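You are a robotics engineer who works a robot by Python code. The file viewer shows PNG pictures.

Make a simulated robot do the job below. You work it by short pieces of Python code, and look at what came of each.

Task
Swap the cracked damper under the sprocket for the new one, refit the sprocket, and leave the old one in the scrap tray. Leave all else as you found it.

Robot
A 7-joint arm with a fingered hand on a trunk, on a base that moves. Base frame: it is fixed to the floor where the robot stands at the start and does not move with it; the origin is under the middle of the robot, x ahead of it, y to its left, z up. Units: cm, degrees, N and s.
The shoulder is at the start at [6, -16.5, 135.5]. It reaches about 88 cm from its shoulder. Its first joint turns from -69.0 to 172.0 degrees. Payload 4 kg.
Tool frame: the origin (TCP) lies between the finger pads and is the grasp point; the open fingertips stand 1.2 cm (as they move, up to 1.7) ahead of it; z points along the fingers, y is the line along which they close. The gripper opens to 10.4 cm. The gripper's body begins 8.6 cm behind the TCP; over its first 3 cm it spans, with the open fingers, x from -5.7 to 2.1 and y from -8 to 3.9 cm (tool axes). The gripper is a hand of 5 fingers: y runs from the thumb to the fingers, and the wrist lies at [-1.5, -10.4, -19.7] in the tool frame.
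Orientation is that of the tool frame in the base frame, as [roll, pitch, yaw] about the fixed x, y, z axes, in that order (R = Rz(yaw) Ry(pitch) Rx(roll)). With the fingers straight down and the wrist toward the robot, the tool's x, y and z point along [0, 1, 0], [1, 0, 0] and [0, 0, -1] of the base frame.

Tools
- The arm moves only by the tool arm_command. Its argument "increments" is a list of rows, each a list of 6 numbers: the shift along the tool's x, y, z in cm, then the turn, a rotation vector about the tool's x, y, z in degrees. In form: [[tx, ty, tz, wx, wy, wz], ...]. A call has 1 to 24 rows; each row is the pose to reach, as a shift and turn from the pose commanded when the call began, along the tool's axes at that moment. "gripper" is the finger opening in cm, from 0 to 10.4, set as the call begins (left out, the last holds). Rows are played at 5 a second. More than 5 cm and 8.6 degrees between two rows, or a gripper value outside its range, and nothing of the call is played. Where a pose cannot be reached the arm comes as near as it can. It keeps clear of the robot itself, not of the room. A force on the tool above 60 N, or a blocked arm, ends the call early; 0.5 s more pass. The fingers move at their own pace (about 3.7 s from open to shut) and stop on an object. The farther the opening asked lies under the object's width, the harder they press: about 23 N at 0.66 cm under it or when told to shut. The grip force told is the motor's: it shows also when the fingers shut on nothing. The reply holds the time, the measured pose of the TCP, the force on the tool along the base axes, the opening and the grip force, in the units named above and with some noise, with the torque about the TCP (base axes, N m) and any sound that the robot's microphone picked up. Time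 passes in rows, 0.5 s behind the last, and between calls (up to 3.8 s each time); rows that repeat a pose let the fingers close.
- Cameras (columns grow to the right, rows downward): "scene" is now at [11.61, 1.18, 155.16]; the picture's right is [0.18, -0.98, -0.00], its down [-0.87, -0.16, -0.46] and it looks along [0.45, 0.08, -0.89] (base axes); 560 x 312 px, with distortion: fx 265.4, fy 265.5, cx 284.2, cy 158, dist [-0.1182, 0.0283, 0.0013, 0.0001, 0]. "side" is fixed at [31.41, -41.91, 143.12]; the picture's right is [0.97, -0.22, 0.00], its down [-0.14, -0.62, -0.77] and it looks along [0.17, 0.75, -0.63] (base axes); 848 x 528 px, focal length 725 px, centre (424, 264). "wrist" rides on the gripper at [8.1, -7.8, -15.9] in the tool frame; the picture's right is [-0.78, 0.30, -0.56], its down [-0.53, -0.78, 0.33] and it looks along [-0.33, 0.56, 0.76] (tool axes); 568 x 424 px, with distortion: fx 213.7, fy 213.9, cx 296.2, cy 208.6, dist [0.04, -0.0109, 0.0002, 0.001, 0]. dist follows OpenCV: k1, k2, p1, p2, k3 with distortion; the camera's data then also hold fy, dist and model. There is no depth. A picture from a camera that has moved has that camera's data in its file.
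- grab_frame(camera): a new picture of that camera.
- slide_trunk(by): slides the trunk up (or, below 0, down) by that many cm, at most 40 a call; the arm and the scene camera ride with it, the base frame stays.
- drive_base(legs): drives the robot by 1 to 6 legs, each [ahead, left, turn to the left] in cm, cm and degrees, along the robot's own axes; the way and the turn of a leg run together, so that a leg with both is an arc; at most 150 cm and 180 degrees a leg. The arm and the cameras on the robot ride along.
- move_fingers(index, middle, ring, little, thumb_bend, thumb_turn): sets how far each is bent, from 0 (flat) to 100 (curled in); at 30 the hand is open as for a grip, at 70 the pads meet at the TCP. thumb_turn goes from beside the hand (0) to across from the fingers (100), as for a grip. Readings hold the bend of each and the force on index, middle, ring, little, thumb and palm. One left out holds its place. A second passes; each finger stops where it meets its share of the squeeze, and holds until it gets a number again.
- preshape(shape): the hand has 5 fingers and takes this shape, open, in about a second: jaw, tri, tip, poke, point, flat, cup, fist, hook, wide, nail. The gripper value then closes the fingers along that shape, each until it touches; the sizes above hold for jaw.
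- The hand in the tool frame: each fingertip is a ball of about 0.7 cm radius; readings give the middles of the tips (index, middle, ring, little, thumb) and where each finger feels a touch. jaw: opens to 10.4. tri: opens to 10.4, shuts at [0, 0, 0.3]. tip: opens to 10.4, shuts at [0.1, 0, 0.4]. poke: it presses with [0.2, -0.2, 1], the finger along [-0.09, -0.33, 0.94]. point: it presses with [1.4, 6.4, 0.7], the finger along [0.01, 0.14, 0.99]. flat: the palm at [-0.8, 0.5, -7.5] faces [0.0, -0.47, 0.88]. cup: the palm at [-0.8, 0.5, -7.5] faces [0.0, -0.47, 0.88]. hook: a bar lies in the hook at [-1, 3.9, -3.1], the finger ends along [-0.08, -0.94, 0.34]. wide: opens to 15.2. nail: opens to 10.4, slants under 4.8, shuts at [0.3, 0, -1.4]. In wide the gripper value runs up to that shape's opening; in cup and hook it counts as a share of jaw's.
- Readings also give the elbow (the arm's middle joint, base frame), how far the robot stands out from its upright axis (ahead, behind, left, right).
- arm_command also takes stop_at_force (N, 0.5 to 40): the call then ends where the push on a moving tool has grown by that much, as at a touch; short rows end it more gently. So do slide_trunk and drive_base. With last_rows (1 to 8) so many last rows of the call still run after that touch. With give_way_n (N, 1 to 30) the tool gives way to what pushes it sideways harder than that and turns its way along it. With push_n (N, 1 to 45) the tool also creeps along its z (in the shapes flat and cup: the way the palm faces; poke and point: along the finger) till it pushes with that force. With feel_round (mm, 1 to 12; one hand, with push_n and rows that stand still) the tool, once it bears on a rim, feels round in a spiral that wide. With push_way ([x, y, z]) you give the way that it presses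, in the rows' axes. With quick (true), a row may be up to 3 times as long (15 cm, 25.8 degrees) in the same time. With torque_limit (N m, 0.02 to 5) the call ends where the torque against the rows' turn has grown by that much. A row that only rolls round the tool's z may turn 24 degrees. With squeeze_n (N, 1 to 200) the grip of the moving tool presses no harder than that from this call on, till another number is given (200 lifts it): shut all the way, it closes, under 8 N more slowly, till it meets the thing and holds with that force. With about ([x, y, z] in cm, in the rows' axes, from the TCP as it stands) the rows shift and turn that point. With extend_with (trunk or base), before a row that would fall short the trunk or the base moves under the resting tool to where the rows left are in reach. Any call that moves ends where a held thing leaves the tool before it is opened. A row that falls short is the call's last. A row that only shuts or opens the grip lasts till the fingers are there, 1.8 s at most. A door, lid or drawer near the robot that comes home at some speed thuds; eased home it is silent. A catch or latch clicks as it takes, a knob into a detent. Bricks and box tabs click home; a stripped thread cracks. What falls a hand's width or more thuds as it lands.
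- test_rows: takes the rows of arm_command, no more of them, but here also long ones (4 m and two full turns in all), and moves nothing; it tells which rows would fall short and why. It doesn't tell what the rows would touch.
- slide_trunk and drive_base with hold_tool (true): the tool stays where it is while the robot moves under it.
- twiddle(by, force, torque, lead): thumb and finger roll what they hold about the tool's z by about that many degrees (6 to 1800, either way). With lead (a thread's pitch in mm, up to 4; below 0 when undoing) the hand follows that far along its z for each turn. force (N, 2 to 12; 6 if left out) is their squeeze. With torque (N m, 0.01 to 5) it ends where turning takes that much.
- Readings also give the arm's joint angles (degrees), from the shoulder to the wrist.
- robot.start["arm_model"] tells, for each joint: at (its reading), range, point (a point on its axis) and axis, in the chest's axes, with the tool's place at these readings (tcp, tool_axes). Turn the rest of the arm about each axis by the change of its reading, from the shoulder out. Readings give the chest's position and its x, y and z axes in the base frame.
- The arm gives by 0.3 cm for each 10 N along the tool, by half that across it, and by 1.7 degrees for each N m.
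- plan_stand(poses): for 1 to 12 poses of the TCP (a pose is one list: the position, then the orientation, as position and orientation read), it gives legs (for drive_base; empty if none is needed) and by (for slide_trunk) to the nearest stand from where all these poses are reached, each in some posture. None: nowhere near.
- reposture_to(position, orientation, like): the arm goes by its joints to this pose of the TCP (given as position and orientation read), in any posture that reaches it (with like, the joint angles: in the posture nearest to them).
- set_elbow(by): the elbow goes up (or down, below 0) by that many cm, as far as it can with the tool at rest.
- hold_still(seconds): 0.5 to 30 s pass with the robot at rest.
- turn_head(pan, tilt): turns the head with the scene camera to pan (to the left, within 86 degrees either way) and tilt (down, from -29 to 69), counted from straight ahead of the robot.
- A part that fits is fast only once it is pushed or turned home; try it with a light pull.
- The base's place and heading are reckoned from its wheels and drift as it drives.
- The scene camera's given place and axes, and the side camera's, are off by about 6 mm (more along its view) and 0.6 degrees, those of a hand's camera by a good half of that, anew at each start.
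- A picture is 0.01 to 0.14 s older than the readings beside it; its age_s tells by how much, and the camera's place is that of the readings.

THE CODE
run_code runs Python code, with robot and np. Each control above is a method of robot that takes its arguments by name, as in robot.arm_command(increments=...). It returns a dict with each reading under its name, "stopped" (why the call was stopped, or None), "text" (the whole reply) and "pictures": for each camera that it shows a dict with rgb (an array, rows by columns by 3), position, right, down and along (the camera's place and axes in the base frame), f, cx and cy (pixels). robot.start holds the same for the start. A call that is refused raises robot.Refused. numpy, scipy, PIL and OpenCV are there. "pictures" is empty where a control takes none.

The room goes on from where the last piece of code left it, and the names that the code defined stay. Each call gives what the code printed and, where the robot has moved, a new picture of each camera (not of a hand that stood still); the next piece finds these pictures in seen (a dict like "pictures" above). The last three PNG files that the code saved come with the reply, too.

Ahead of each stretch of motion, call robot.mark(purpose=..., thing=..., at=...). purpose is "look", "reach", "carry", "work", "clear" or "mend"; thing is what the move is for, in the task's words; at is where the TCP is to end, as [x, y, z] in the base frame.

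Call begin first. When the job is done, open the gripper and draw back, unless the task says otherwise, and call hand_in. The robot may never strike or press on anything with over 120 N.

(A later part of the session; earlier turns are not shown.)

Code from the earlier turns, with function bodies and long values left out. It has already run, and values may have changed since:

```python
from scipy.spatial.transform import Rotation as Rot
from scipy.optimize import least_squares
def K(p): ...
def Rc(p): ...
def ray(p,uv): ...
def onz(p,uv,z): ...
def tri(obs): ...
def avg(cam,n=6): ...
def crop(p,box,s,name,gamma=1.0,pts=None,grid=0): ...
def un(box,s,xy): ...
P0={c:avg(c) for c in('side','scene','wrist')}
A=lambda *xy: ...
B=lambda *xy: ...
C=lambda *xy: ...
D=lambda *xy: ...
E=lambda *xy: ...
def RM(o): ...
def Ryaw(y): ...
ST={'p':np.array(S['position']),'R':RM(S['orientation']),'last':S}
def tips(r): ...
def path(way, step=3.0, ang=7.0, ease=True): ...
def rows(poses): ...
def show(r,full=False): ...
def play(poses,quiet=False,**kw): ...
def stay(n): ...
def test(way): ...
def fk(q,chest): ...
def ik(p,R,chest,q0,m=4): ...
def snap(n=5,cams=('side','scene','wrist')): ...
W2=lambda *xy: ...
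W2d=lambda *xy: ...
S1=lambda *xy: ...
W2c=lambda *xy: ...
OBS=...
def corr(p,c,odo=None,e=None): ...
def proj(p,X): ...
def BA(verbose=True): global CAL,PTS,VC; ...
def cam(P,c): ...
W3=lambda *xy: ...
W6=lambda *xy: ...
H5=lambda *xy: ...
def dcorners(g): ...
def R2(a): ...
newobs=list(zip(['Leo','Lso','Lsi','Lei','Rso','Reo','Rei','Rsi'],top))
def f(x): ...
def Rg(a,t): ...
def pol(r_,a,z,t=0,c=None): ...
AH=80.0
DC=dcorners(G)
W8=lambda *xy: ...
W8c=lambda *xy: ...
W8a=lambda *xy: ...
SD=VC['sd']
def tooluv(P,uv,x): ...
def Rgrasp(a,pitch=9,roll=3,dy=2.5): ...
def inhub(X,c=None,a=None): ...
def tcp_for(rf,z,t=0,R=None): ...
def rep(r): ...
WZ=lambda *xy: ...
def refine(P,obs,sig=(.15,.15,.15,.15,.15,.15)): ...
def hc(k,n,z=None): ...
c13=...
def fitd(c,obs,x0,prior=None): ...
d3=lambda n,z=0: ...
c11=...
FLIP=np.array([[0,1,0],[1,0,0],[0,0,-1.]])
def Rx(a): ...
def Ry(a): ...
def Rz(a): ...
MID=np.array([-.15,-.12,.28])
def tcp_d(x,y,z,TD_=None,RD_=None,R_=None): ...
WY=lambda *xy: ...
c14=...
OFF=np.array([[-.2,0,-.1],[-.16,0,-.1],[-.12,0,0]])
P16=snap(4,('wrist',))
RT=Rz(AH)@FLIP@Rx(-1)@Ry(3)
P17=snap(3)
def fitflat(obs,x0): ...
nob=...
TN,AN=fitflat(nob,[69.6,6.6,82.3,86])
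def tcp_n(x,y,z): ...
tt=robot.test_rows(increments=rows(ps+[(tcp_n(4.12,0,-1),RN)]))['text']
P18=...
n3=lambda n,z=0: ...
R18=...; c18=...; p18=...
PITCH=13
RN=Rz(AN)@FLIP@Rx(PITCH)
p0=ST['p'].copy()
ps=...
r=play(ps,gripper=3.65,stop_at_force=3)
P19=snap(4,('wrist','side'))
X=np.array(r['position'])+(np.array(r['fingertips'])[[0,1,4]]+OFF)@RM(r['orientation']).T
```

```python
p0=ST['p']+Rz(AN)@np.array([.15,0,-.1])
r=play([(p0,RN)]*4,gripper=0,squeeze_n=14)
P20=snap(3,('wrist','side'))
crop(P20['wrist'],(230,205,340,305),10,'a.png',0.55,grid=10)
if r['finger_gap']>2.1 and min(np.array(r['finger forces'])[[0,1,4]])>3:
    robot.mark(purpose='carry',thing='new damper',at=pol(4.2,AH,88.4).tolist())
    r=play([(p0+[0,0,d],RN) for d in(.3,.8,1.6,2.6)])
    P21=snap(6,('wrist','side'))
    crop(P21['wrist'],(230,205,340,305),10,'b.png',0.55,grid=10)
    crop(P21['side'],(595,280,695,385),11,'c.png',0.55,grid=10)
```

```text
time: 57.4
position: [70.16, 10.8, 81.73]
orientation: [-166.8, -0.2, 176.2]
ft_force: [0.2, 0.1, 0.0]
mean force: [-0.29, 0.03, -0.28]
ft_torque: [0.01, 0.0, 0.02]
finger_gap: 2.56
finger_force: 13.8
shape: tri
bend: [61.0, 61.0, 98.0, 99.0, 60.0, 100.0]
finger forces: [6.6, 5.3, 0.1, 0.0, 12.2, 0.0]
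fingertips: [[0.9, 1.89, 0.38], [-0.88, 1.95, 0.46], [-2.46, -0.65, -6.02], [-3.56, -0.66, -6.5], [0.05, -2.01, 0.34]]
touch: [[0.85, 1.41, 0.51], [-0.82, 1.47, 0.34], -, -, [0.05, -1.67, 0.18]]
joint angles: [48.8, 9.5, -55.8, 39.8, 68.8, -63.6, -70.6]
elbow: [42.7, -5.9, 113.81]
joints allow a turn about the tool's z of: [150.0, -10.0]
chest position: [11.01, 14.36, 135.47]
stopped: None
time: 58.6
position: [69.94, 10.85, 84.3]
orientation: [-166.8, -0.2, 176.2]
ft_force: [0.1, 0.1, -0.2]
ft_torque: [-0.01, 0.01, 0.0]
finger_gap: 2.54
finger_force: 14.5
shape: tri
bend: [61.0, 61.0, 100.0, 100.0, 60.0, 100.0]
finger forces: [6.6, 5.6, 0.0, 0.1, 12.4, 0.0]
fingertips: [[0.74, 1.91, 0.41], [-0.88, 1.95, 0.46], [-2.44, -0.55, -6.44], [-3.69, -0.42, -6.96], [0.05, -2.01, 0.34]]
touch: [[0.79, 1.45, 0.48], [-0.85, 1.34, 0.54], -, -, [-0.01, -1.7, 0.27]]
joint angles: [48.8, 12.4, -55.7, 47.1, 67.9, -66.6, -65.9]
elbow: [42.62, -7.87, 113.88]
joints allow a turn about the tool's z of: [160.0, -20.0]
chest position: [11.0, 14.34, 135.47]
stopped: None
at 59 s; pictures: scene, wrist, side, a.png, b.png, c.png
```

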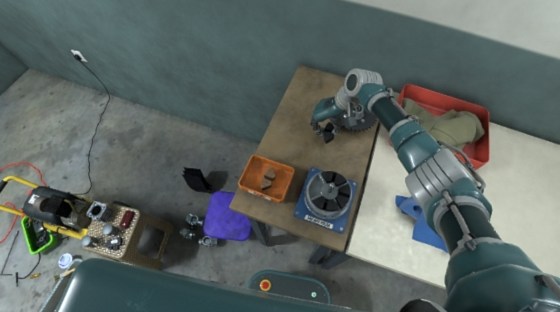

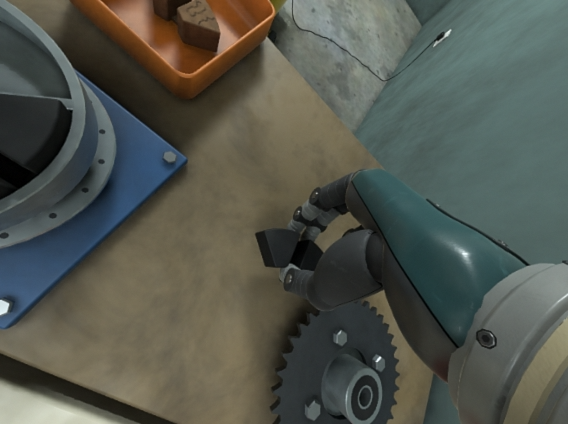

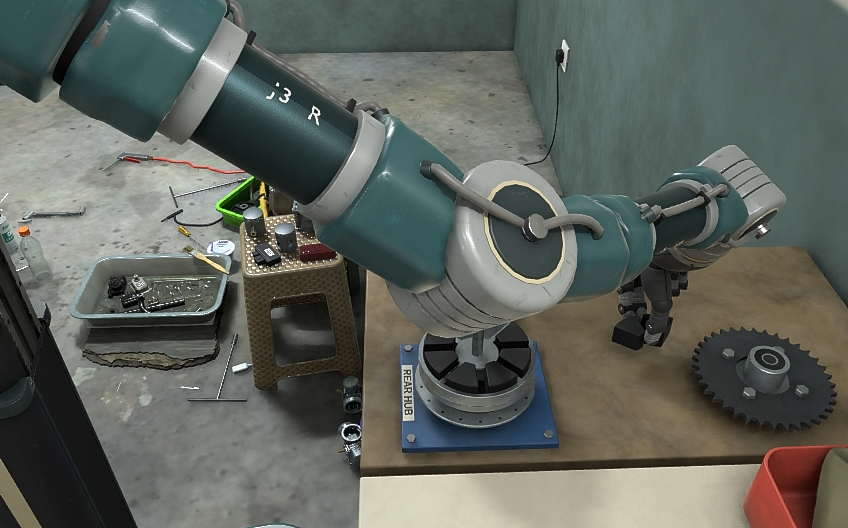

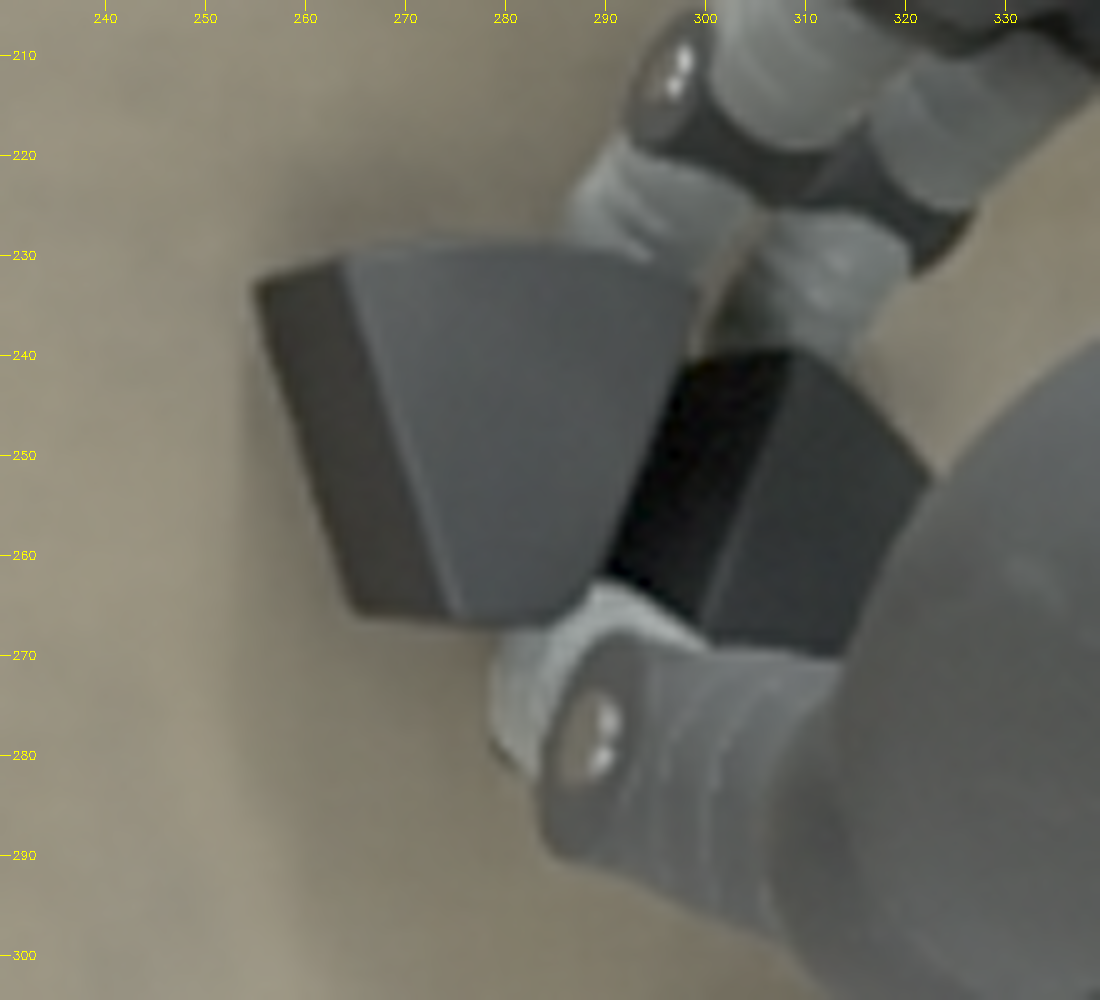

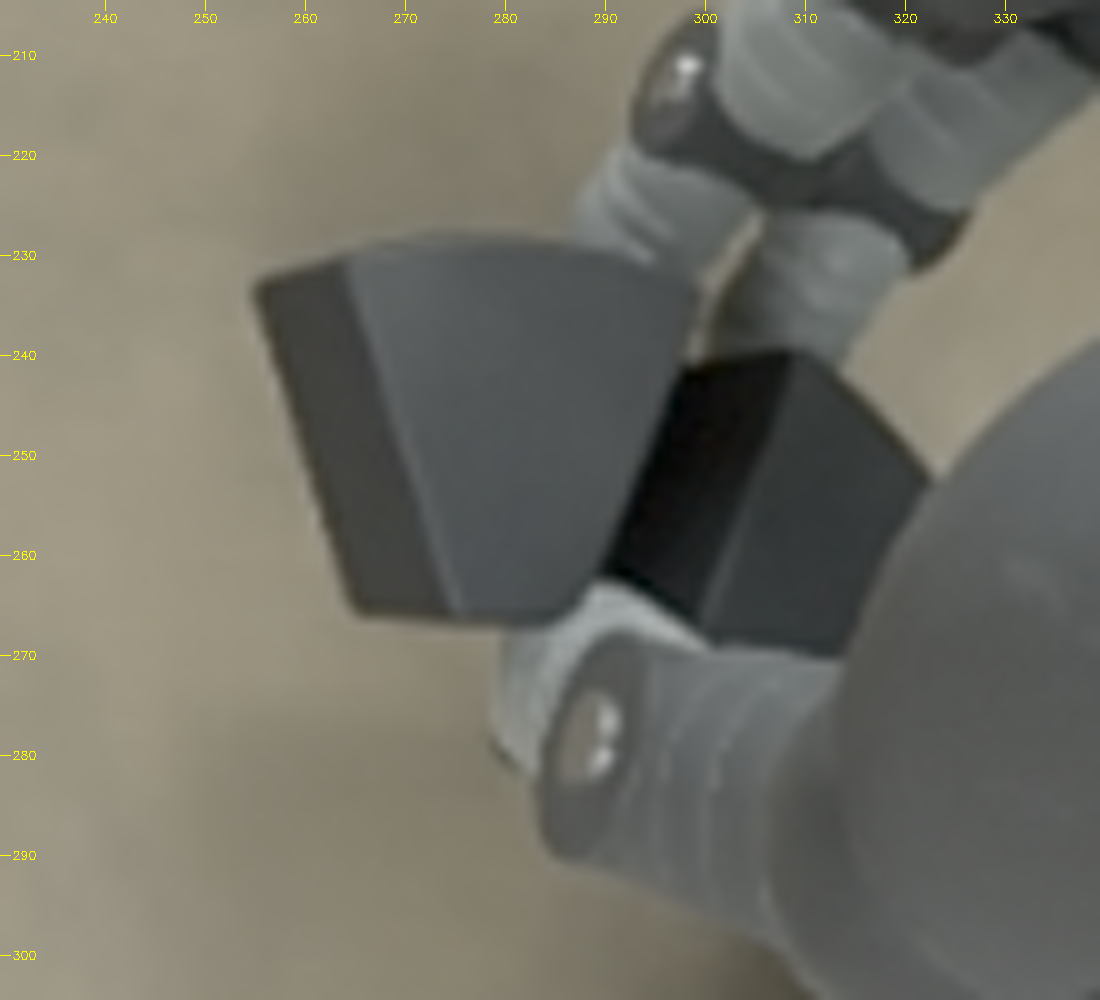

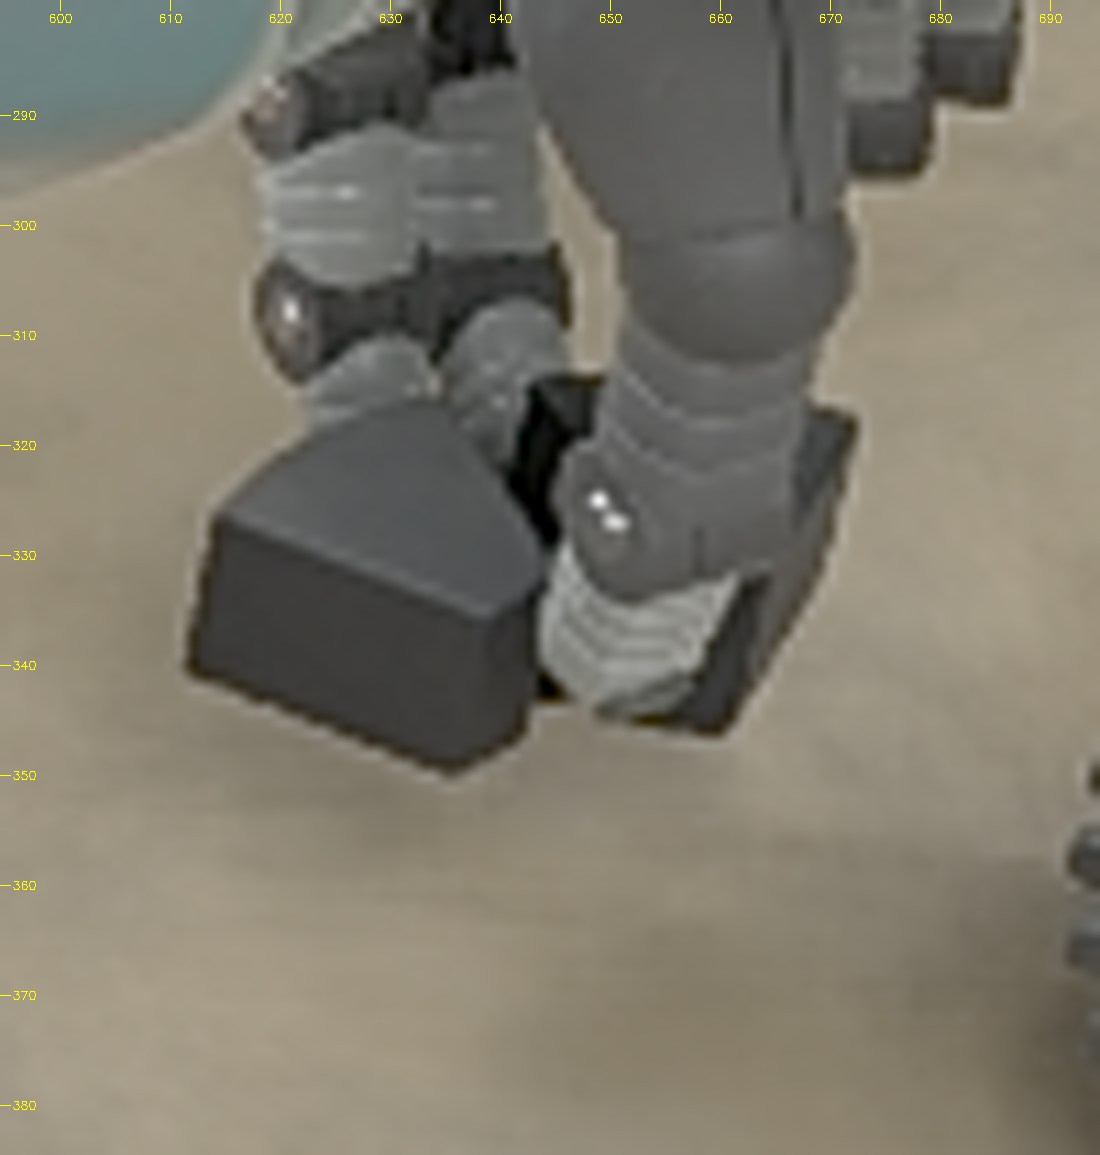

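```python
WX=lambda *xy:un((230,205),10,xy);SX=lambda *xy:un((595,280),11,xy)
c21=cam(P21,'wrist')
DH=2.35
WOBS=[(d3('Leo'),WX(342,256)),(d3('Lso'),WX(704,284)),(d3('Lei'),WX(455,626)),(d3('Rso'),WX(800,345)),(d3('Leo',-DH),WX(248,284)),(d3('Lei',-DH),WX(354,617))]
SOBS=[(d3('Leo'),SX(213,514)),(d3('Lso'),SX(437,396)),(d3('Lei'),SX(484,618)),(d3('Rso'),SX(531,378)),(d3('Reo'),SX(860,418)),(d3('Leo',-DH),SX(181,670)),(d3('Lei',-DH),SX(453,778)),(d3('Rei',-DH),SX(727,738)),(d3('Lsi',-DH),SX(527,738))]
xx=np.r_[70,10.6,85,0,0,6]
Tw,Rw=fitd(None,[(c21,X,u) for X,u in WOBS],xx)
Ts,Rs=fitd(None,[(SD,X,u) for X,u in SOBS],xx)
def f(x):
    R=Rot.from_rotvec(x[3:6],degrees=True).as_matrix()@Rz(AH)
    return np.r_[np.concatenate([(proj(c21,x[:3]+R@(X-[4,0,0]))[0]-u)/.4 for X,u in WOBS]+[(proj(SD,x[:3]+x[6:]+R@(X-[4,0,0]))[0]-u)/.4 for X,u in SOBS]),x[6:]/.1]
s=least_squares(f,np.r_[xx,0,0,0]);print(s.x,np.std(s.fun)*.4,np.sqrt(np.diag(np.linalg.inv(s.jac.T@s.jac))))
Rn=Rot.from_rotvec(s.x[3:6],degrees=True).as_matrix()@Rz(AH);Tn=s.x[:3]-Rn@[4,0,0]
Rt=RM(r['orientation']);RIN=Rt.T@Rn;TIN=Rt.T@(Tn-np.array(r['position']))
print('tips in damper',(np.array(r['fingertips'])[[0,1,4]]+OFF-TIN)@RIN,'thumb back',(np.array([[-.1,-3.95,-2.1],[-.1,-4.25,-3.2]])-TIN)@RIN)
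# pocket angle from the ribs
print('rib edges',[inhub(onz(c13,WZ(*u),87.07))[0] for u in[(331,384),(402,683)]],[inhub(onz(c14,WY(*u),87.07))[0] for u in[(387,483),(446,758)]],[inhub(onz(c11,WZ(*u),87.07))[0] for u in[(400,349),(478,680)]])
crop(P17['side'],(440,300,540,360),12,'c.png',0.9,grid=10,pts=proj(SD,[pol(rr,AH+a,87.07) for rr in(2.45,5.7) for a in range(-40,41,10)]+[pol(rr,AH-45,87.07,.25) for rr in(3,4,5)]))
```

```text
fit [70.02 10.56 85.04 -2.91 -0.25  8.48] res 0.34606123723514015 sig [0.05 0.03 0.11 0.78 0.81 0.47]
fit [70.52 11.37 84.1  -3.05 -1.05  7.18] res 0.25020120056261613 sig [0.25 0.35 0.4  0.92 0.75 0.65]
[70.03 10.56 85.   -3.05 -0.07  8.2  -0.06  0.05 -0.04] 0.3332920789979774 [0.04 0.02 0.09 0.58 0.47 0.36 0.05 0.07 0.08]
tips in damper [[ 6.17  0.59 -1.32]
 [ 6.14 -0.99 -1.4 ]
 [ 2.29  0.11 -0.67]] thumb back [[0.81 0.1  2.08]
 [0.71 0.09 3.21]]
rib edges [array([ 4.22,  3.75, 87.07]), array([ 1.85,  1.41, 87.07])] [array([ 4.23,  3.71, 87.07]), array([ 1.89,  1.43, 87.07])] [array([ 4.24,  3.76, 87.07]), array([ 1.87,  1.47, 87.07])]
at 59 s; pictures: c.png
```

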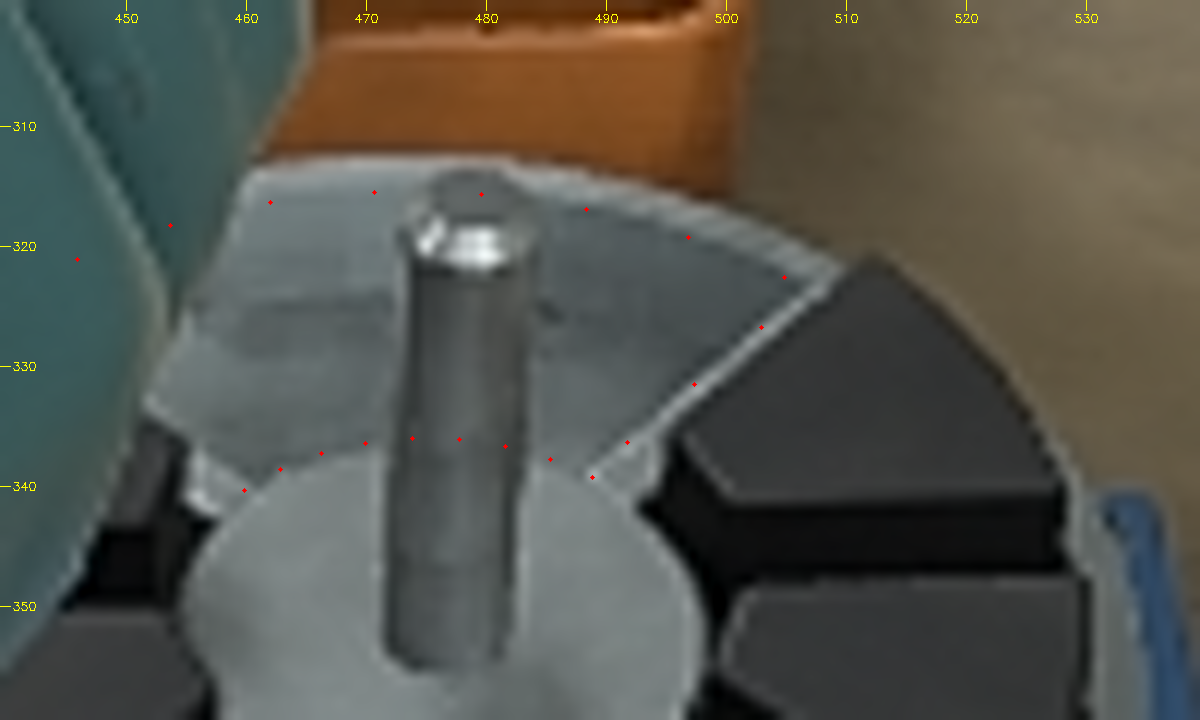

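```python
def hand_for(x,y,ztop,tilt=1,da=0):
    Rd=Rz(AH+da)@Ry(tilt);c=pol(4+x,AH,ztop-DH,y);Td=c-Rd@np.array([4,0,-DH]);R=Rd@RIN.T
    return Td-R@TIN,R
ph,Rh=hand_for(.05,0,90.3);print(ph,Rot.from_matrix(Rh).as_euler('xyz',degrees=True))
robot.mark(purpose='carry',thing='new damper',at=hand_for(0,0,89)[0].tolist())
ps=path([([68.5,11.5,88.5],RN),([62,13.2,92.3],Rh),([53,13.8,92.6],Rh),hand_for(.4,0,92.3)],step=2.4)+[hand_for(.2,0,91.4),hand_for(.1,0,90.9)]
tt=robot.test_rows(increments=rows(ps))['text'];print(tt)
r=play(ps)
P22=snap(5,('wrist','side'))
pk=[pol(rr,AH+a,87.07) for rr in(2.38,5.68) for a in range(-40,41,10)]+[pol(rr,AH+45,87.07,-.3) for rr in(3,4,5)]+[PTS['axle'],PTS['bNL'],PTS['h1Reo']]
crop(P22['wrist'],(195,190,345,350),8,'a.png',0.6,grid=10,pts=proj(cam(P22,'wrist'),pk))
```

```text
[49.78 12.92 89.61] [-168.81   -0.65  168.  ]
every row is in reach
fingertips at the last pose, as now bent (base frame): [[49.3, 14.9, 89.4], [51.0, 14.5, 89.4], [52.4, 13.2, 96.7], [53.6, 13.0, 97.1], [49.3, 11.0, 90.3]]
time: 61.6
position: [49.76, 12.96, 90.26]
orientation: [-168.9, -0.6, 168.1]
ft_force: [-0.1, 0.4, 0.4]
ft_torque: [0.03, 0.0, 0.0]
finger_gap: 2.54
finger_force: 14.3
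shape: tri
bend: [61.0, 61.0, 100.0, 100.0, 60.0, 100.0]
finger forces: [6.6, 5.4, 0.0, 0.0, 12.3, 0.1]
fingertips: [[0.74, 1.91, 0.41], [-0.88, 1.95, 0.46], [-2.44, -0.55, -6.44], [-3.69, -0.42, -6.96], [0.05, -2.01, 0.34]]
touch: [[0.8, 1.47, 0.5], [-0.84, 1.45, 0.41], -, -, [-0.04, -1.75, 0.14]]
joint angles: [29.9, 34.9, -59.0, 108.5, 52.6, -69.7, -21.1]
elbow: [31.94, -19.92, 111.18]
joints allow a turn about the tool's z of: [140.0, -180.0]
chest position: [10.74, 14.42, 135.41]
stopped: None
at 62 s; pictures: scene, wrist, side, a.png
```

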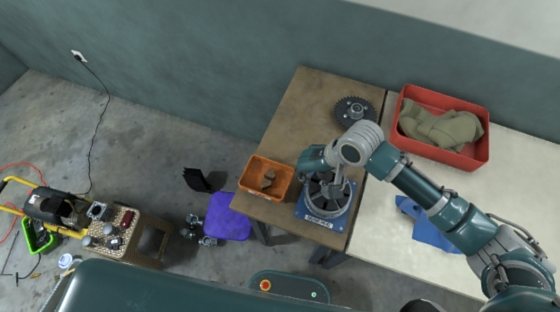

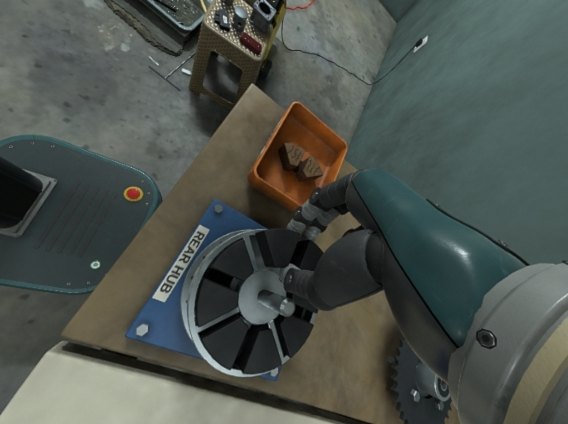

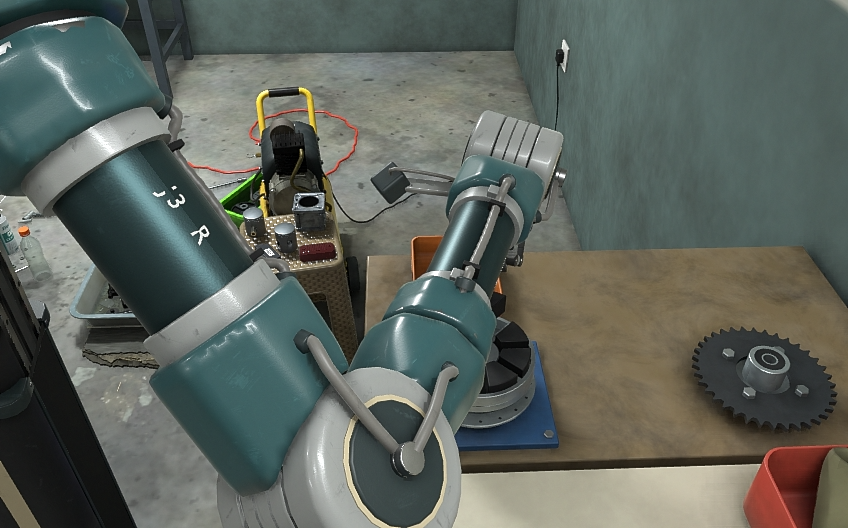

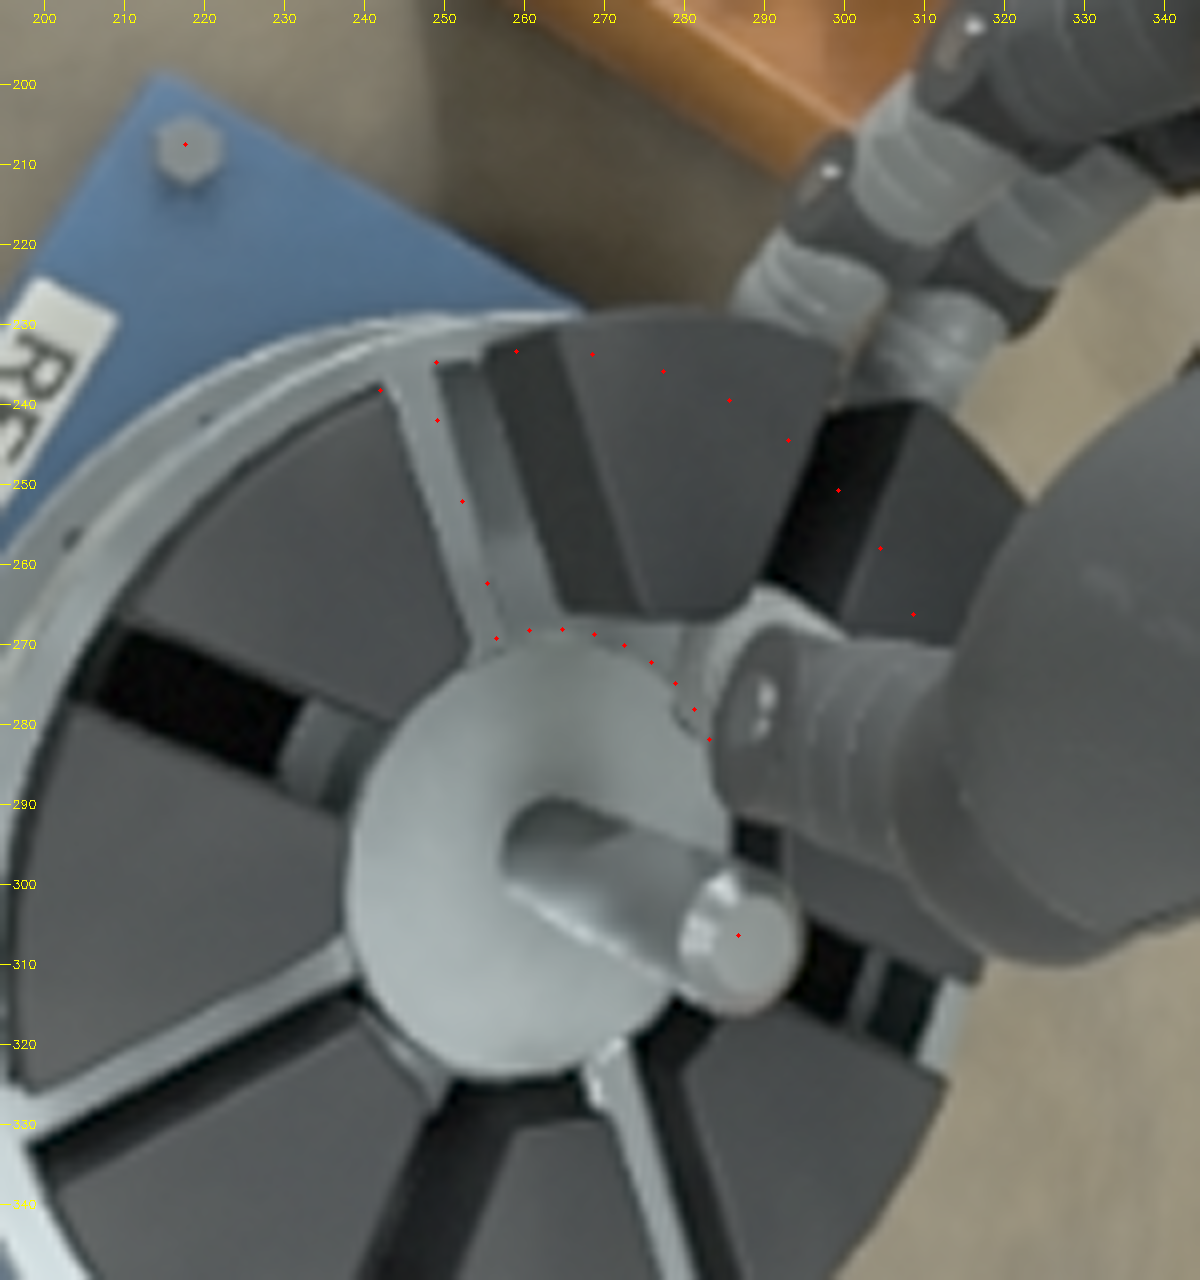

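```python
WV=lambda *xy:un((195,190),8,xy)
c22,p22,R22=refine(P22,[(PTS['bNL'],WV(190,149)),(PTS['axle'],WV(750,944)),(PTS['h1Reo'],WV(382,391)),(PTS['pNL'],WV(160,66)),(hc(3,'Lso'),WV(981,985)),(PTS['h3Rso'],WV(948,1080)),(PTS['lab2'],WV(120,319)),(PTS['lab1'],WV(40,276)),(PTS['h1Lso'],WV(82,706))])
def incorners(p,R,z=-DH): return {n:inhub(p+R@(TIN+RIN@d3(n,z)))[0] for n in DC}
cc=incorners(p22,R22);print({n:cc[n]-np.r_[DC[n],0] for n in DC},ST['p'])
crop(P22['side'],(470,270,550,360),12,'b.png',0.55,grid=10,pts=proj(SD,[p22+R22@(TIN+RIN@d3(n,z)) for n in('Reo','Rei','Rso') for z in(0,-DH)]))
```

```text
refine [-0.09 -0.02  0.04  0.03 -0.02  0.02] res 0.38463696160347044 tcp seen [49.68 12.98 90.18] read [49.76, 12.96, 90.26]
{'Lsi': array([ 0.09,  0.11, 88.54]), 'Lei': array([ 0.09,  0.11, 88.55]), 'Lso': array([ 0.09,  0.11, 88.5 ]), 'Leo': array([ 0.09,  0.11, 88.52]), 'Rsi': array([ 0.1 ,  0.11, 88.54]), 'Rei': array([ 0.1 ,  0.11, 88.55]), 'Rso': array([ 0.1 ,  0.11, 88.5 ]), 'Reo': array([ 0.1 ,  0.11, 88.52])} [49.79 12.96 90.21]
at 62 s; pictures: b.png
```

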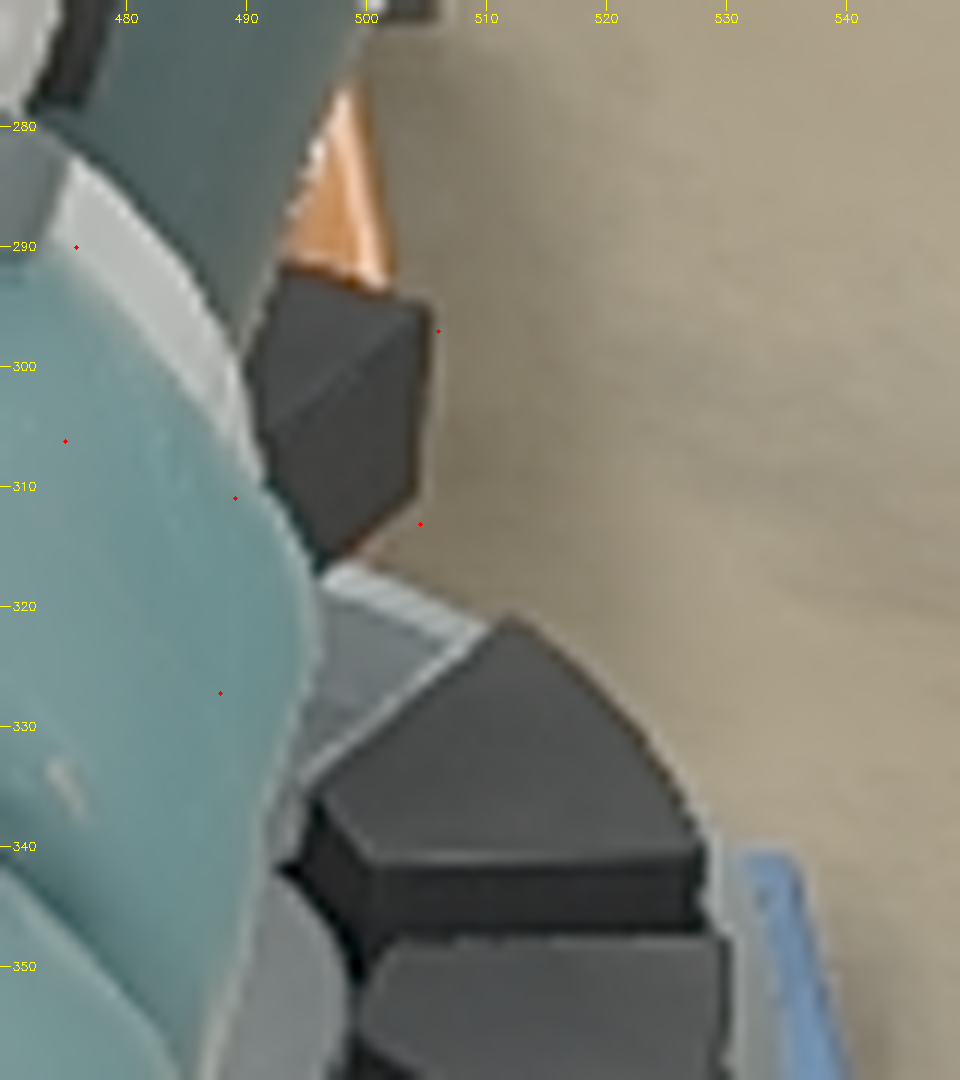

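```python
from scipy.ndimage import map_coordinates,gaussian_filter
def arc(n1,n2,z,k=7):
    a,b=DC[n1],DC[n2];r_=np.linalg.norm(a);t=np.linspace(np.arctan2(a[1],a[0]),np.arctan2(b[1],b[0]),21)
    return np.c_[r_*np.cos(t),r_*np.sin(t),np.full(21,z)]
def seg(a,b): return np.linspace(a,b,21)
def edgepts(img,c,T_,R_,curves,w=2.5):
    g=np.sqrt(np.asarray(img,float).mean(2));out=[]
    for cv_,lo,hi in curves:
        U=proj(c,T_+cv_@R_.T)
        for i in range(lo,hi+1,2):
            tg=U[i+1]-U[i-1];tg/=np.linalg.norm(tg);n=np.array([-tg[1],tg[0]]);s=np.arange(-w,w+.01,.1)
            prof=np.mean([map_coordinates(g,(U[i]+tg*k+s[:,None]*n).T[::-1],order=3) for k in(-1,0,1)],0)
            d=np.abs(np.gradient(prof));j=d.argmax()
            if 1<j<len(s)-2: out.append((c,cv_[i],U[i]+s[j]*n,n))
    return out
CW=[(arc('Leo','Lso',0),2,16),(seg(d3('Leo',-DH),d3('Lei',-DH)),2,18),(seg(d3('Leo'),d3('Lei')),2,18),(seg(d3('Leo'),d3('Leo',-DH)),5,15),(seg(d3('Lei'),d3('Lei',-DH)),5,15),(seg(d3('Lso'),d3('Lsi')),6,16),(seg(d3('Rso'),d3('Rsi')),3,15),(arc('Rso','Reo',0),2,8),(seg(d3('Rso'),d3('Rso',-DH)),5,15),(seg(d3('Lei'),d3('Lsi')),4,12)]
CS21=[(arc('Leo','Lso',0),2,10),(seg(d3('Leo',-DH),d3('Lei',-DH)),2,18),(seg(d3('Leo'),d3('Leo',-DH)),3,17),(seg(d3('Reo'),d3('Reo',-DH)),3,15),(seg(d3('Reo',-DH),d3('Rei',-DH)),4,18),(arc('Reo','Rso',0),1,3),(arc('Rso','Reo',0),1,3),(seg(d3('Lei',-DH),d3('Lsi',-DH)),6,14),(seg(d3('Rei',-DH),d3('Rsi',-DH)),6,14)]
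CS22=[(seg(d3('Reo'),d3('Reo',-DH)),3,17),(seg(d3('Reo',-DH),d3('Rei',-DH)),2,8),(arc('Reo','Rso',0),1,7)]
# check of the model on the damper as it lay flat
CS0=CS21+[(arc('Reo','Rso',0),5,17),(arc('Leo','Lso',0),12,18)]
def efit(E_,T0,R0_,extra=None):
    def f(x):
        R=Rot.from_rotvec(x[3:6],degrees=True).as_matrix()@R0_;T_=T0+R0_@[4,0,-1]+x[:3]-R@[4,0,-1]
        return np.r_[[ (proj(c,T_+R@X)[0]-u)@n/.3 for c,X,u,n in E_],x[:3]/1,x[3:]/10]
    s=least_squares(f,np.zeros(6),loss='soft_l1');x=s.x;R=Rot.from_rotvec(x[3:6],degrees=True).as_matrix()@R0_
    print('efit',x,'res',np.std(s.fun)*.3,len(E_));return T0+R0_@[4,0,-1]+x[:3]-R@[4,0,-1],R
print('flat wrist');efit(edgepts(P19['wrist']['rgb'],cam(P19,'wrist'),TN,Rz(AN),CW,2),TN,Rz(AN))
print('flat side');efit(edgepts(P0['side']['rgb'],SD,TN,Rz(AN),CS0,2),TN,Rz(AN))
print('flat both');efit(edgepts(P19['wrist']['rgb'],cam(P19,'wrist'),TN,Rz(AN),CW,2)+edgepts(P0['side']['rgb'],SD,TN,Rz(AN),CS0,2),TN,Rz(AN))
print('21 both');efit(edgepts(P21['wrist']['rgb'],c21,Tn,Rn,CW,2)+edgepts(P21['side']['rgb'],SD,Tn,Rn,CS21,2),Tn,Rn)
T22,Rd22=p22+R22@TIN,R22@RIN
Ew=edgepts(P22['wrist']['rgb'],c22,T22,Rd22,CW,2);Es=edgepts(P22['side']['rgb'],SD,T22+[0,0,.25],Rd22,CS22,2)
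print('22 wrist');efit(Ew,T22,Rd22)
print('22 both');Tf,Rf=efit(Ew+Es,T22,Rd22)
print({n:inhub(Tf+Rf@d3(n,-DH))[0]-np.r_[DC[n],0] for n in DC})
```

```text
flat wrist
efit [ 0.01 -0.04  0.06 -0.41 -0.46 -0.36] res 0.35411805514348377 66
flat side
efit [ 0.47  0.66 -0.7  -0.01 -0.9  -1.15] res 0.09459697711968662 62
flat both
efit [-0.02 -0.04  0.11  0.33  0.42 -0.13] res 0.29791604190655213 128
21 both
efit [-0.05 -0.02  0.07  1.14  0.78 -0.15] res 0.3325406248065518 117
22 wrist
efit [-0.03 -0.03  0.18  0.26 -0.3  -0.53] res 0.40202921294343513 65
22 both
efit [-0.08 -0.04  0.31  0.5  -0.45 -0.55] res 0.3828369116837486 81
{'Lsi': array([ 0.06,  0.18, 88.83]), 'Lei': array([ 0.07,  0.19, 88.83]), 'Lso': array([ 0.06,  0.16, 88.81]), 'Leo': array([ 0.08,  0.17, 88.8 ]), 'Rsi': array([ 0.05,  0.18, 88.84]), 'Rei': array([ 0.04,  0.19, 88.85]), 'Rso': array([ 0.05,  0.16, 88.82]), 'Reo': array([ 0.03,  0.17, 88.85])}
at 62 s; pictures: none, as the robot has not moved
```

```python
TIN=R22.T@(Tf+[.02,.04,-.1]-p22);RIN=R22.T@Rf
p0=ST['p'].copy();Rh=ST['R']
ps=[(p0+Rz(AH)@np.array([-.09*k,-.16*k,z]),Rh) for k,z in[(.6,-.3),(1,-.7),(1,-1.1),(1,-1.4),(1,-1.6),(1,-1.75),(1,-1.9),(1,-2.05),(1,-2.2),(1,-2.35),(1,-2.5)]]
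r=play(ps,stop_at_force=3)
P23=snap(5,('wrist','side'))
pp=np.array(r['position'])+(p22-P22['r']['position']);RR=RM(r['orientation'])
cc=incorners(pp,RR);print({n:cc[n]-np.r_[DC[n],0] for n in('Leo','Lsi','Reo')})
crop(P23['wrist'],(195,190,345,350),8,'a.png',0.6,grid=10,pts=proj(cam(P23,'wrist'),pk))
crop(P23['side'],(470,270,550,360),12,'b.png',0.55,grid=10,pts=proj(SD,[pp+RR@(TIN+RIN@d3(n,z)) for n in('Reo','Rei','Rso') for z in(0,-DH)]))
```

```text
time: 63.8
position: [49.95, 12.78, 88.48]
orientation: [-168.9, -0.5, 168.1]
ft_force: [0.2, -0.4, 0.4]
ft_torque: [0.03, 0.02, 0.03]
finger_gap: 2.46
finger_force: 14.2
shape: tri
bend: [61.0, 61.0, 100.0, 100.0, 60.0, 100.0]
finger forces: [8.1, 5.6, 0.0, 0.0, 12.9, 0.1]
fingertips: [[0.86, 1.74, 0.36], [-0.88, 1.95, 0.46], [-2.44, -0.55, -6.44], [-3.69, -0.42, -6.96], [0.05, -2.01, 0.34]]
touch: [[0.66, 1.5, 0.68], [-0.88, 1.37, 0.46], -, -, [0.0, -1.81, 0.14]]
joint angles: [29.0, 34.5, -59.5, 106.0, 52.2, -67.5, -22.9]
elbow: [31.15, -19.75, 110.69]
joints allow a turn about the tool's z of: [140.0, -180.0]
chest position: [10.72, 14.43, 135.41]
stopped in row 8: the force on the tool changed by as much as was asked; the commanded pose now lies on the row's line, as far along as the tool got
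stopped: stopped in row 8: the force on the tool changed by as much as was asked; the commanded pose now lies on the row's line, as far along as the tool got
{'Leo': array([-0.02, -0.07, 86.91]), 'Lsi': array([-0.04, -0.05, 86.95]), 'Reo': array([-0.08, -0.07, 86.98])}
at 64 s; pictures: scene, wrist, side, a.png, b.png
```

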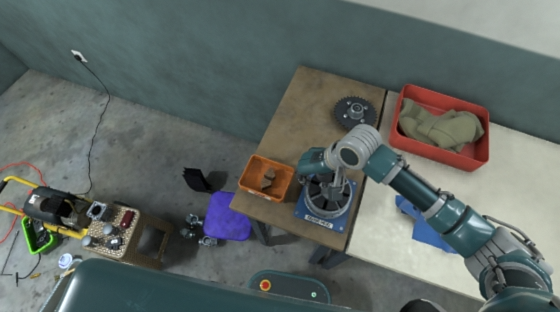

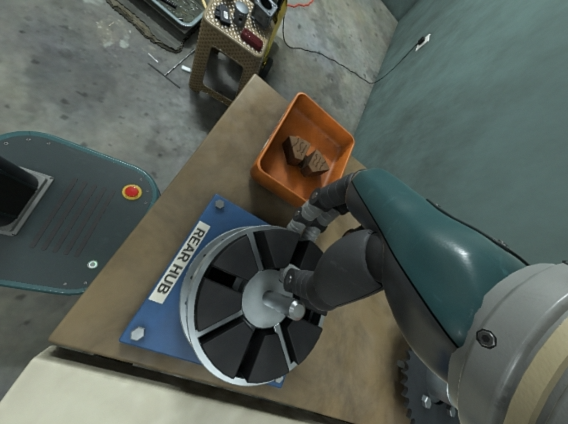

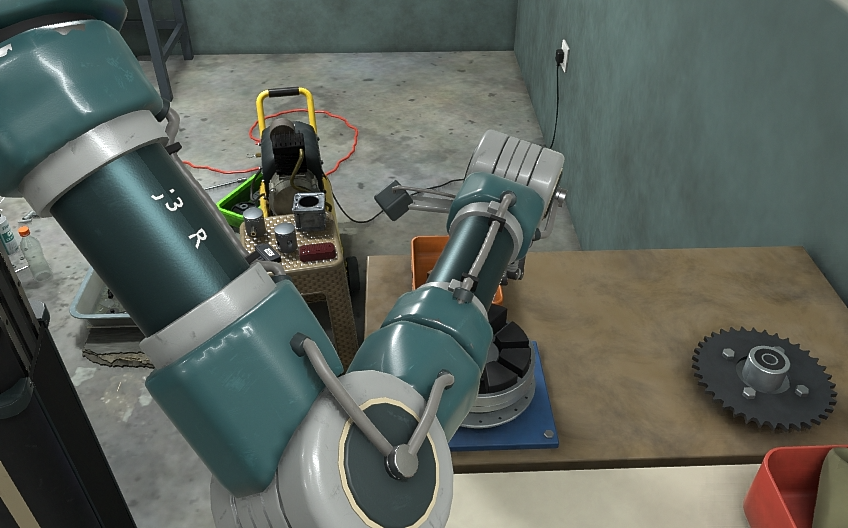

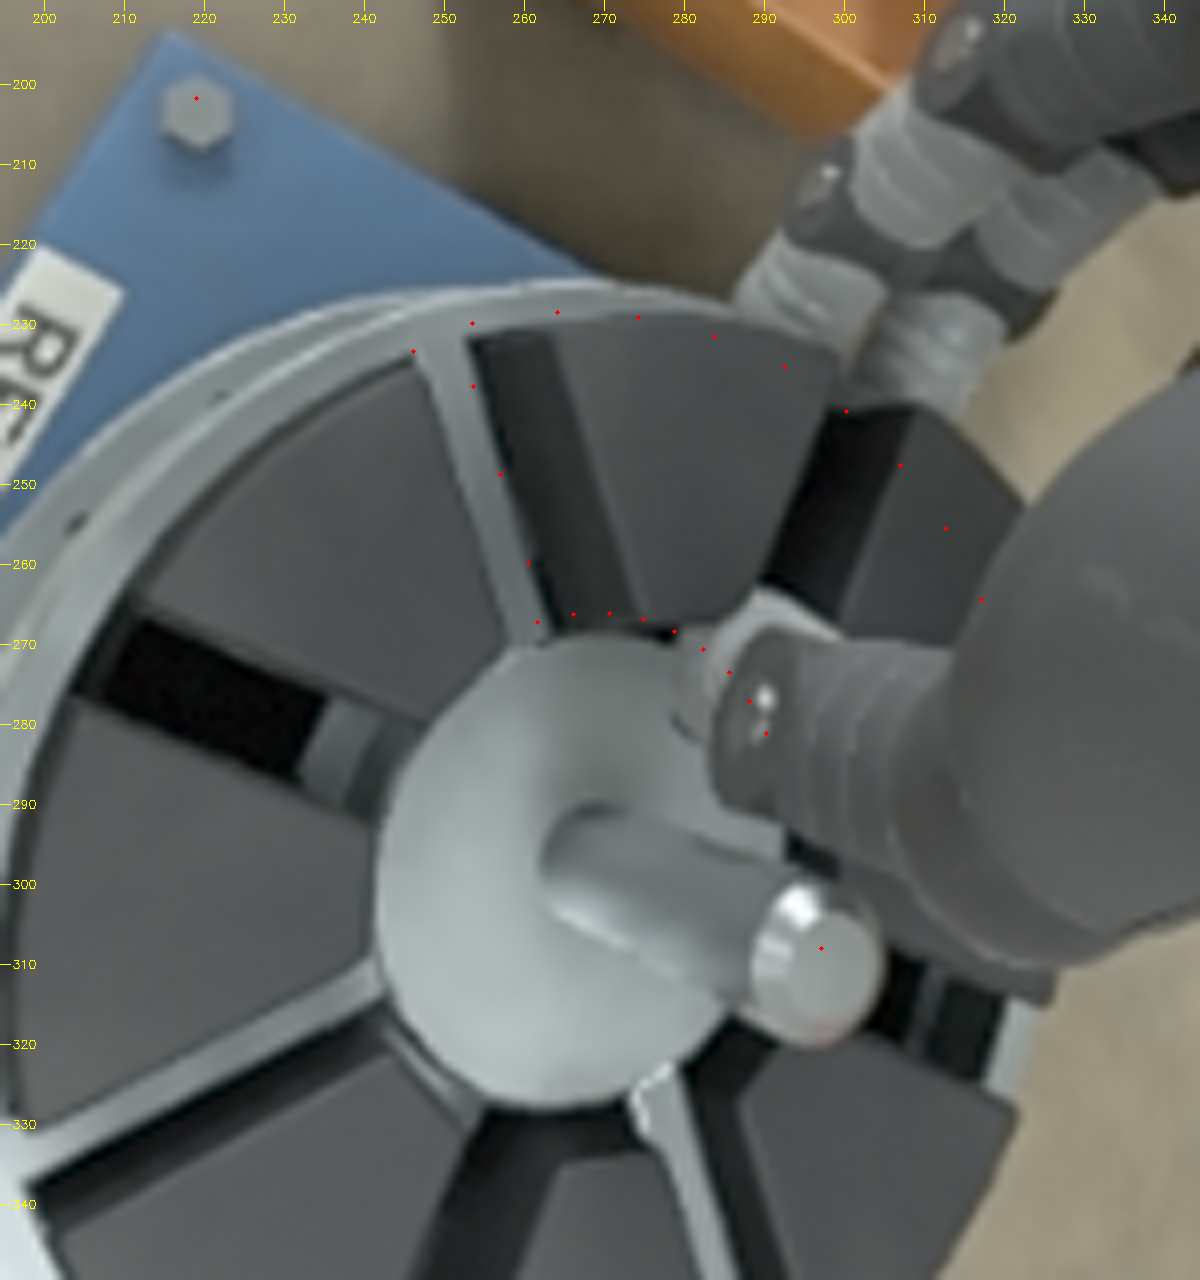

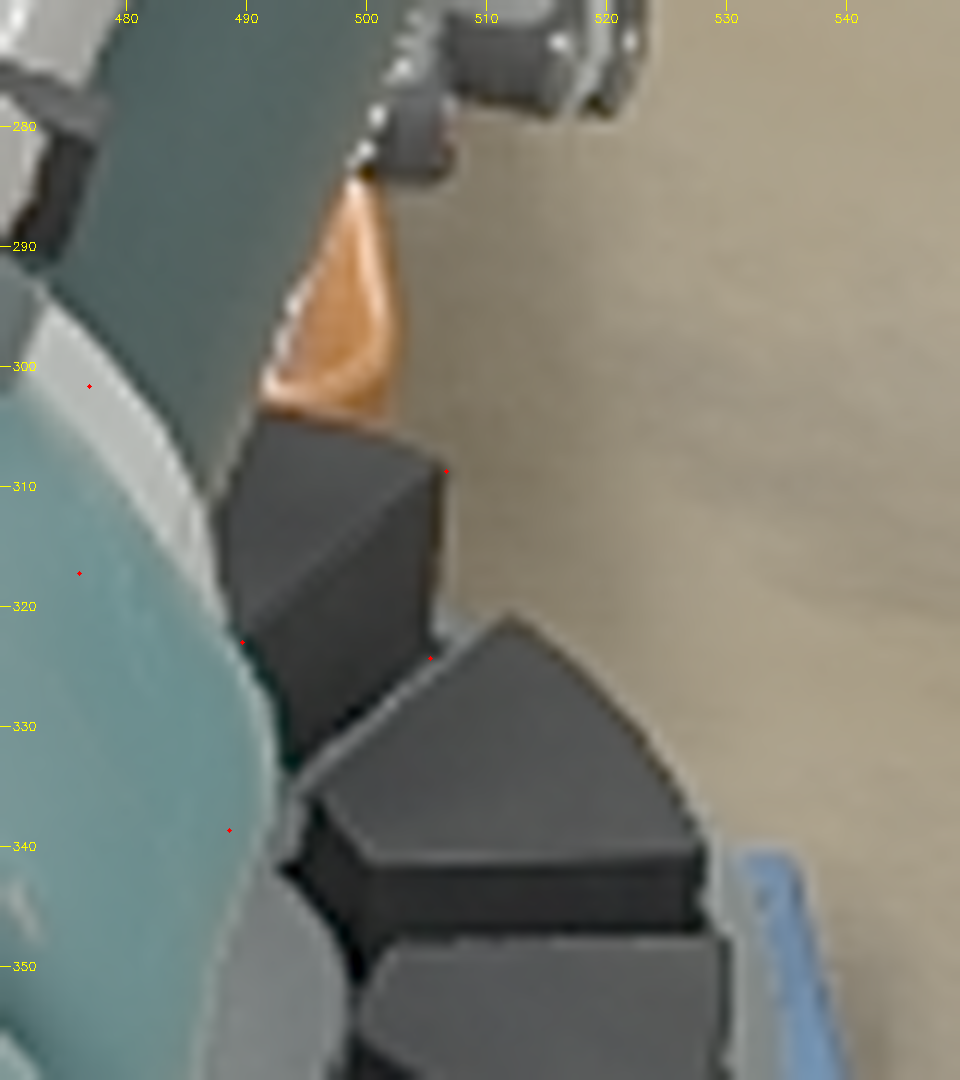

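```python
c23,p23,R23=refine(P23,[(PTS['bNL'],WV(198,111)),(PTS['axle'],WV(829,968)),(PTS['h1Reo'],WV(413,360)),(PTS['pNL'],WV(168,28)),(hc(3,'Lso'),WV(1053,1006)),(PTS['h3Rso'],WV(1021,1107)),(PTS['lab2'],WV(125,291)),(PTS['lab1'],WV(42,245)),(PTS['h1Lso'],WV(82,699))])
cc=incorners(p23,R23);print({n:cc[n]-np.r_[DC[n],0] for n in('Leo','Lsi','Lso','Reo')})
T23,Rd23=p23+R23@TIN,R23@RIN
Tf2,Rf2=efit(edgepts(P23['wrist']['rgb'],c23,T23,Rd23,[CW[i] for i in(2,5,6,7,8,9,0)],1.5)+edgepts(P23['side']['rgb'],SD,T23,Rd23,[CS22[0],CS22[2],(seg(d3('Reo'),d3('Rei')),3,17)],2),T23,Rd23)
print({n:inhub(Tf2+Rf2@d3(n,-DH))[0]-np.r_[DC[n],0] for n in DC})
```

```text
refine [-0.04 -0.09 -0.02  0.09 -0.02 -0.01] res 0.40797265841855856 tcp seen [49.86 12.88 88.49] read [49.95, 12.78, 88.48]
{'Leo': array([ 0.06, -0.04, 87.01]), 'Lsi': array([ 0.04, -0.03, 87.05]), 'Lso': array([ 0.04, -0.05, 87.03]), 'Reo': array([ 0.01, -0.04, 87.07])}
efit [-0.   -0.12  0.   -2.28  0.13  0.03] res 0.3669832536284557 58
{'Lsi': array([-0.14, -0.06, 87.1 ]), 'Lei': array([-0.13, -0.05, 87.11]), 'Lso': array([-0.14, -0.08, 86.97]), 'Leo': array([-0.12, -0.07, 86.99]), 'Rsi': array([-0.14, -0.06, 87.12]), 'Rei': array([-0.15, -0.05, 87.15]), 'Rso': array([-0.15, -0.08, 86.99]), 'Reo': array([-0.16, -0.07, 87.08])}
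at 64 s; pictures: none, as the robot has not moved
```

```python
p0=ST['p'].copy()
r=play([(p0+Rz(AH)@np.array([0,.03,z]),Rh) for z in(-.12,-.24,-.36,-.45)],stop_at_force=7)
P24=snap(4,('wrist','side'))
crop(P24['wrist'],(230,205,340,305),10,'a.png',0.55,grid=10)
crop(P24['side'],(470,270,550,360),12,'b.png',0.55,grid=10)
```

```text
time: 65.3
position: [49.87, 12.95, 88.45]
orientation: [-169.0, -0.5, 168.1]
ft_force: [0.3, -0.5, 0.0]
ft_torque: [0.02, 0.02, 0.01]
finger_gap: 2.35
finger_force: 13.8
shape: tri
bend: [61.0, 62.0, 100.0, 100.0, 60.0, 100.0]
finger forces: [6.0, 6.1, 0.0, 0.1, 12.8, 0.1]
fingertips: [[0.86, 1.74, 0.36], [-0.87, 1.76, 0.46], [-2.46, -0.41, -6.49], [-3.69, -0.42, -6.96], [-0.12, -2.12, 0.24]]
touch: [[0.7, 1.38, 0.57], [-0.78, 1.34, 0.53], -, -, [0.04, -1.84, 0.27]]
joint angles: [29.0, 34.4, -59.6, 106.0, 52.0, -67.5, -22.7]
elbow: [31.71, -19.83, 110.76]
joints allow a turn about the tool's z of: [140.0, -180.0]
chest position: [10.74, 14.43, 135.4]
stopped in row 4: the force on the tool changed by as much as was asked; the commanded pose now lies on the row's line, as far along as the tool got
stopped: stopped in row 4: the force on the tool changed by as much as was asked; the commanded pose now lies on the row's line, as far along as the tool got
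at 65 s; pictures: scene, wrist, side, a.png, b.png
```

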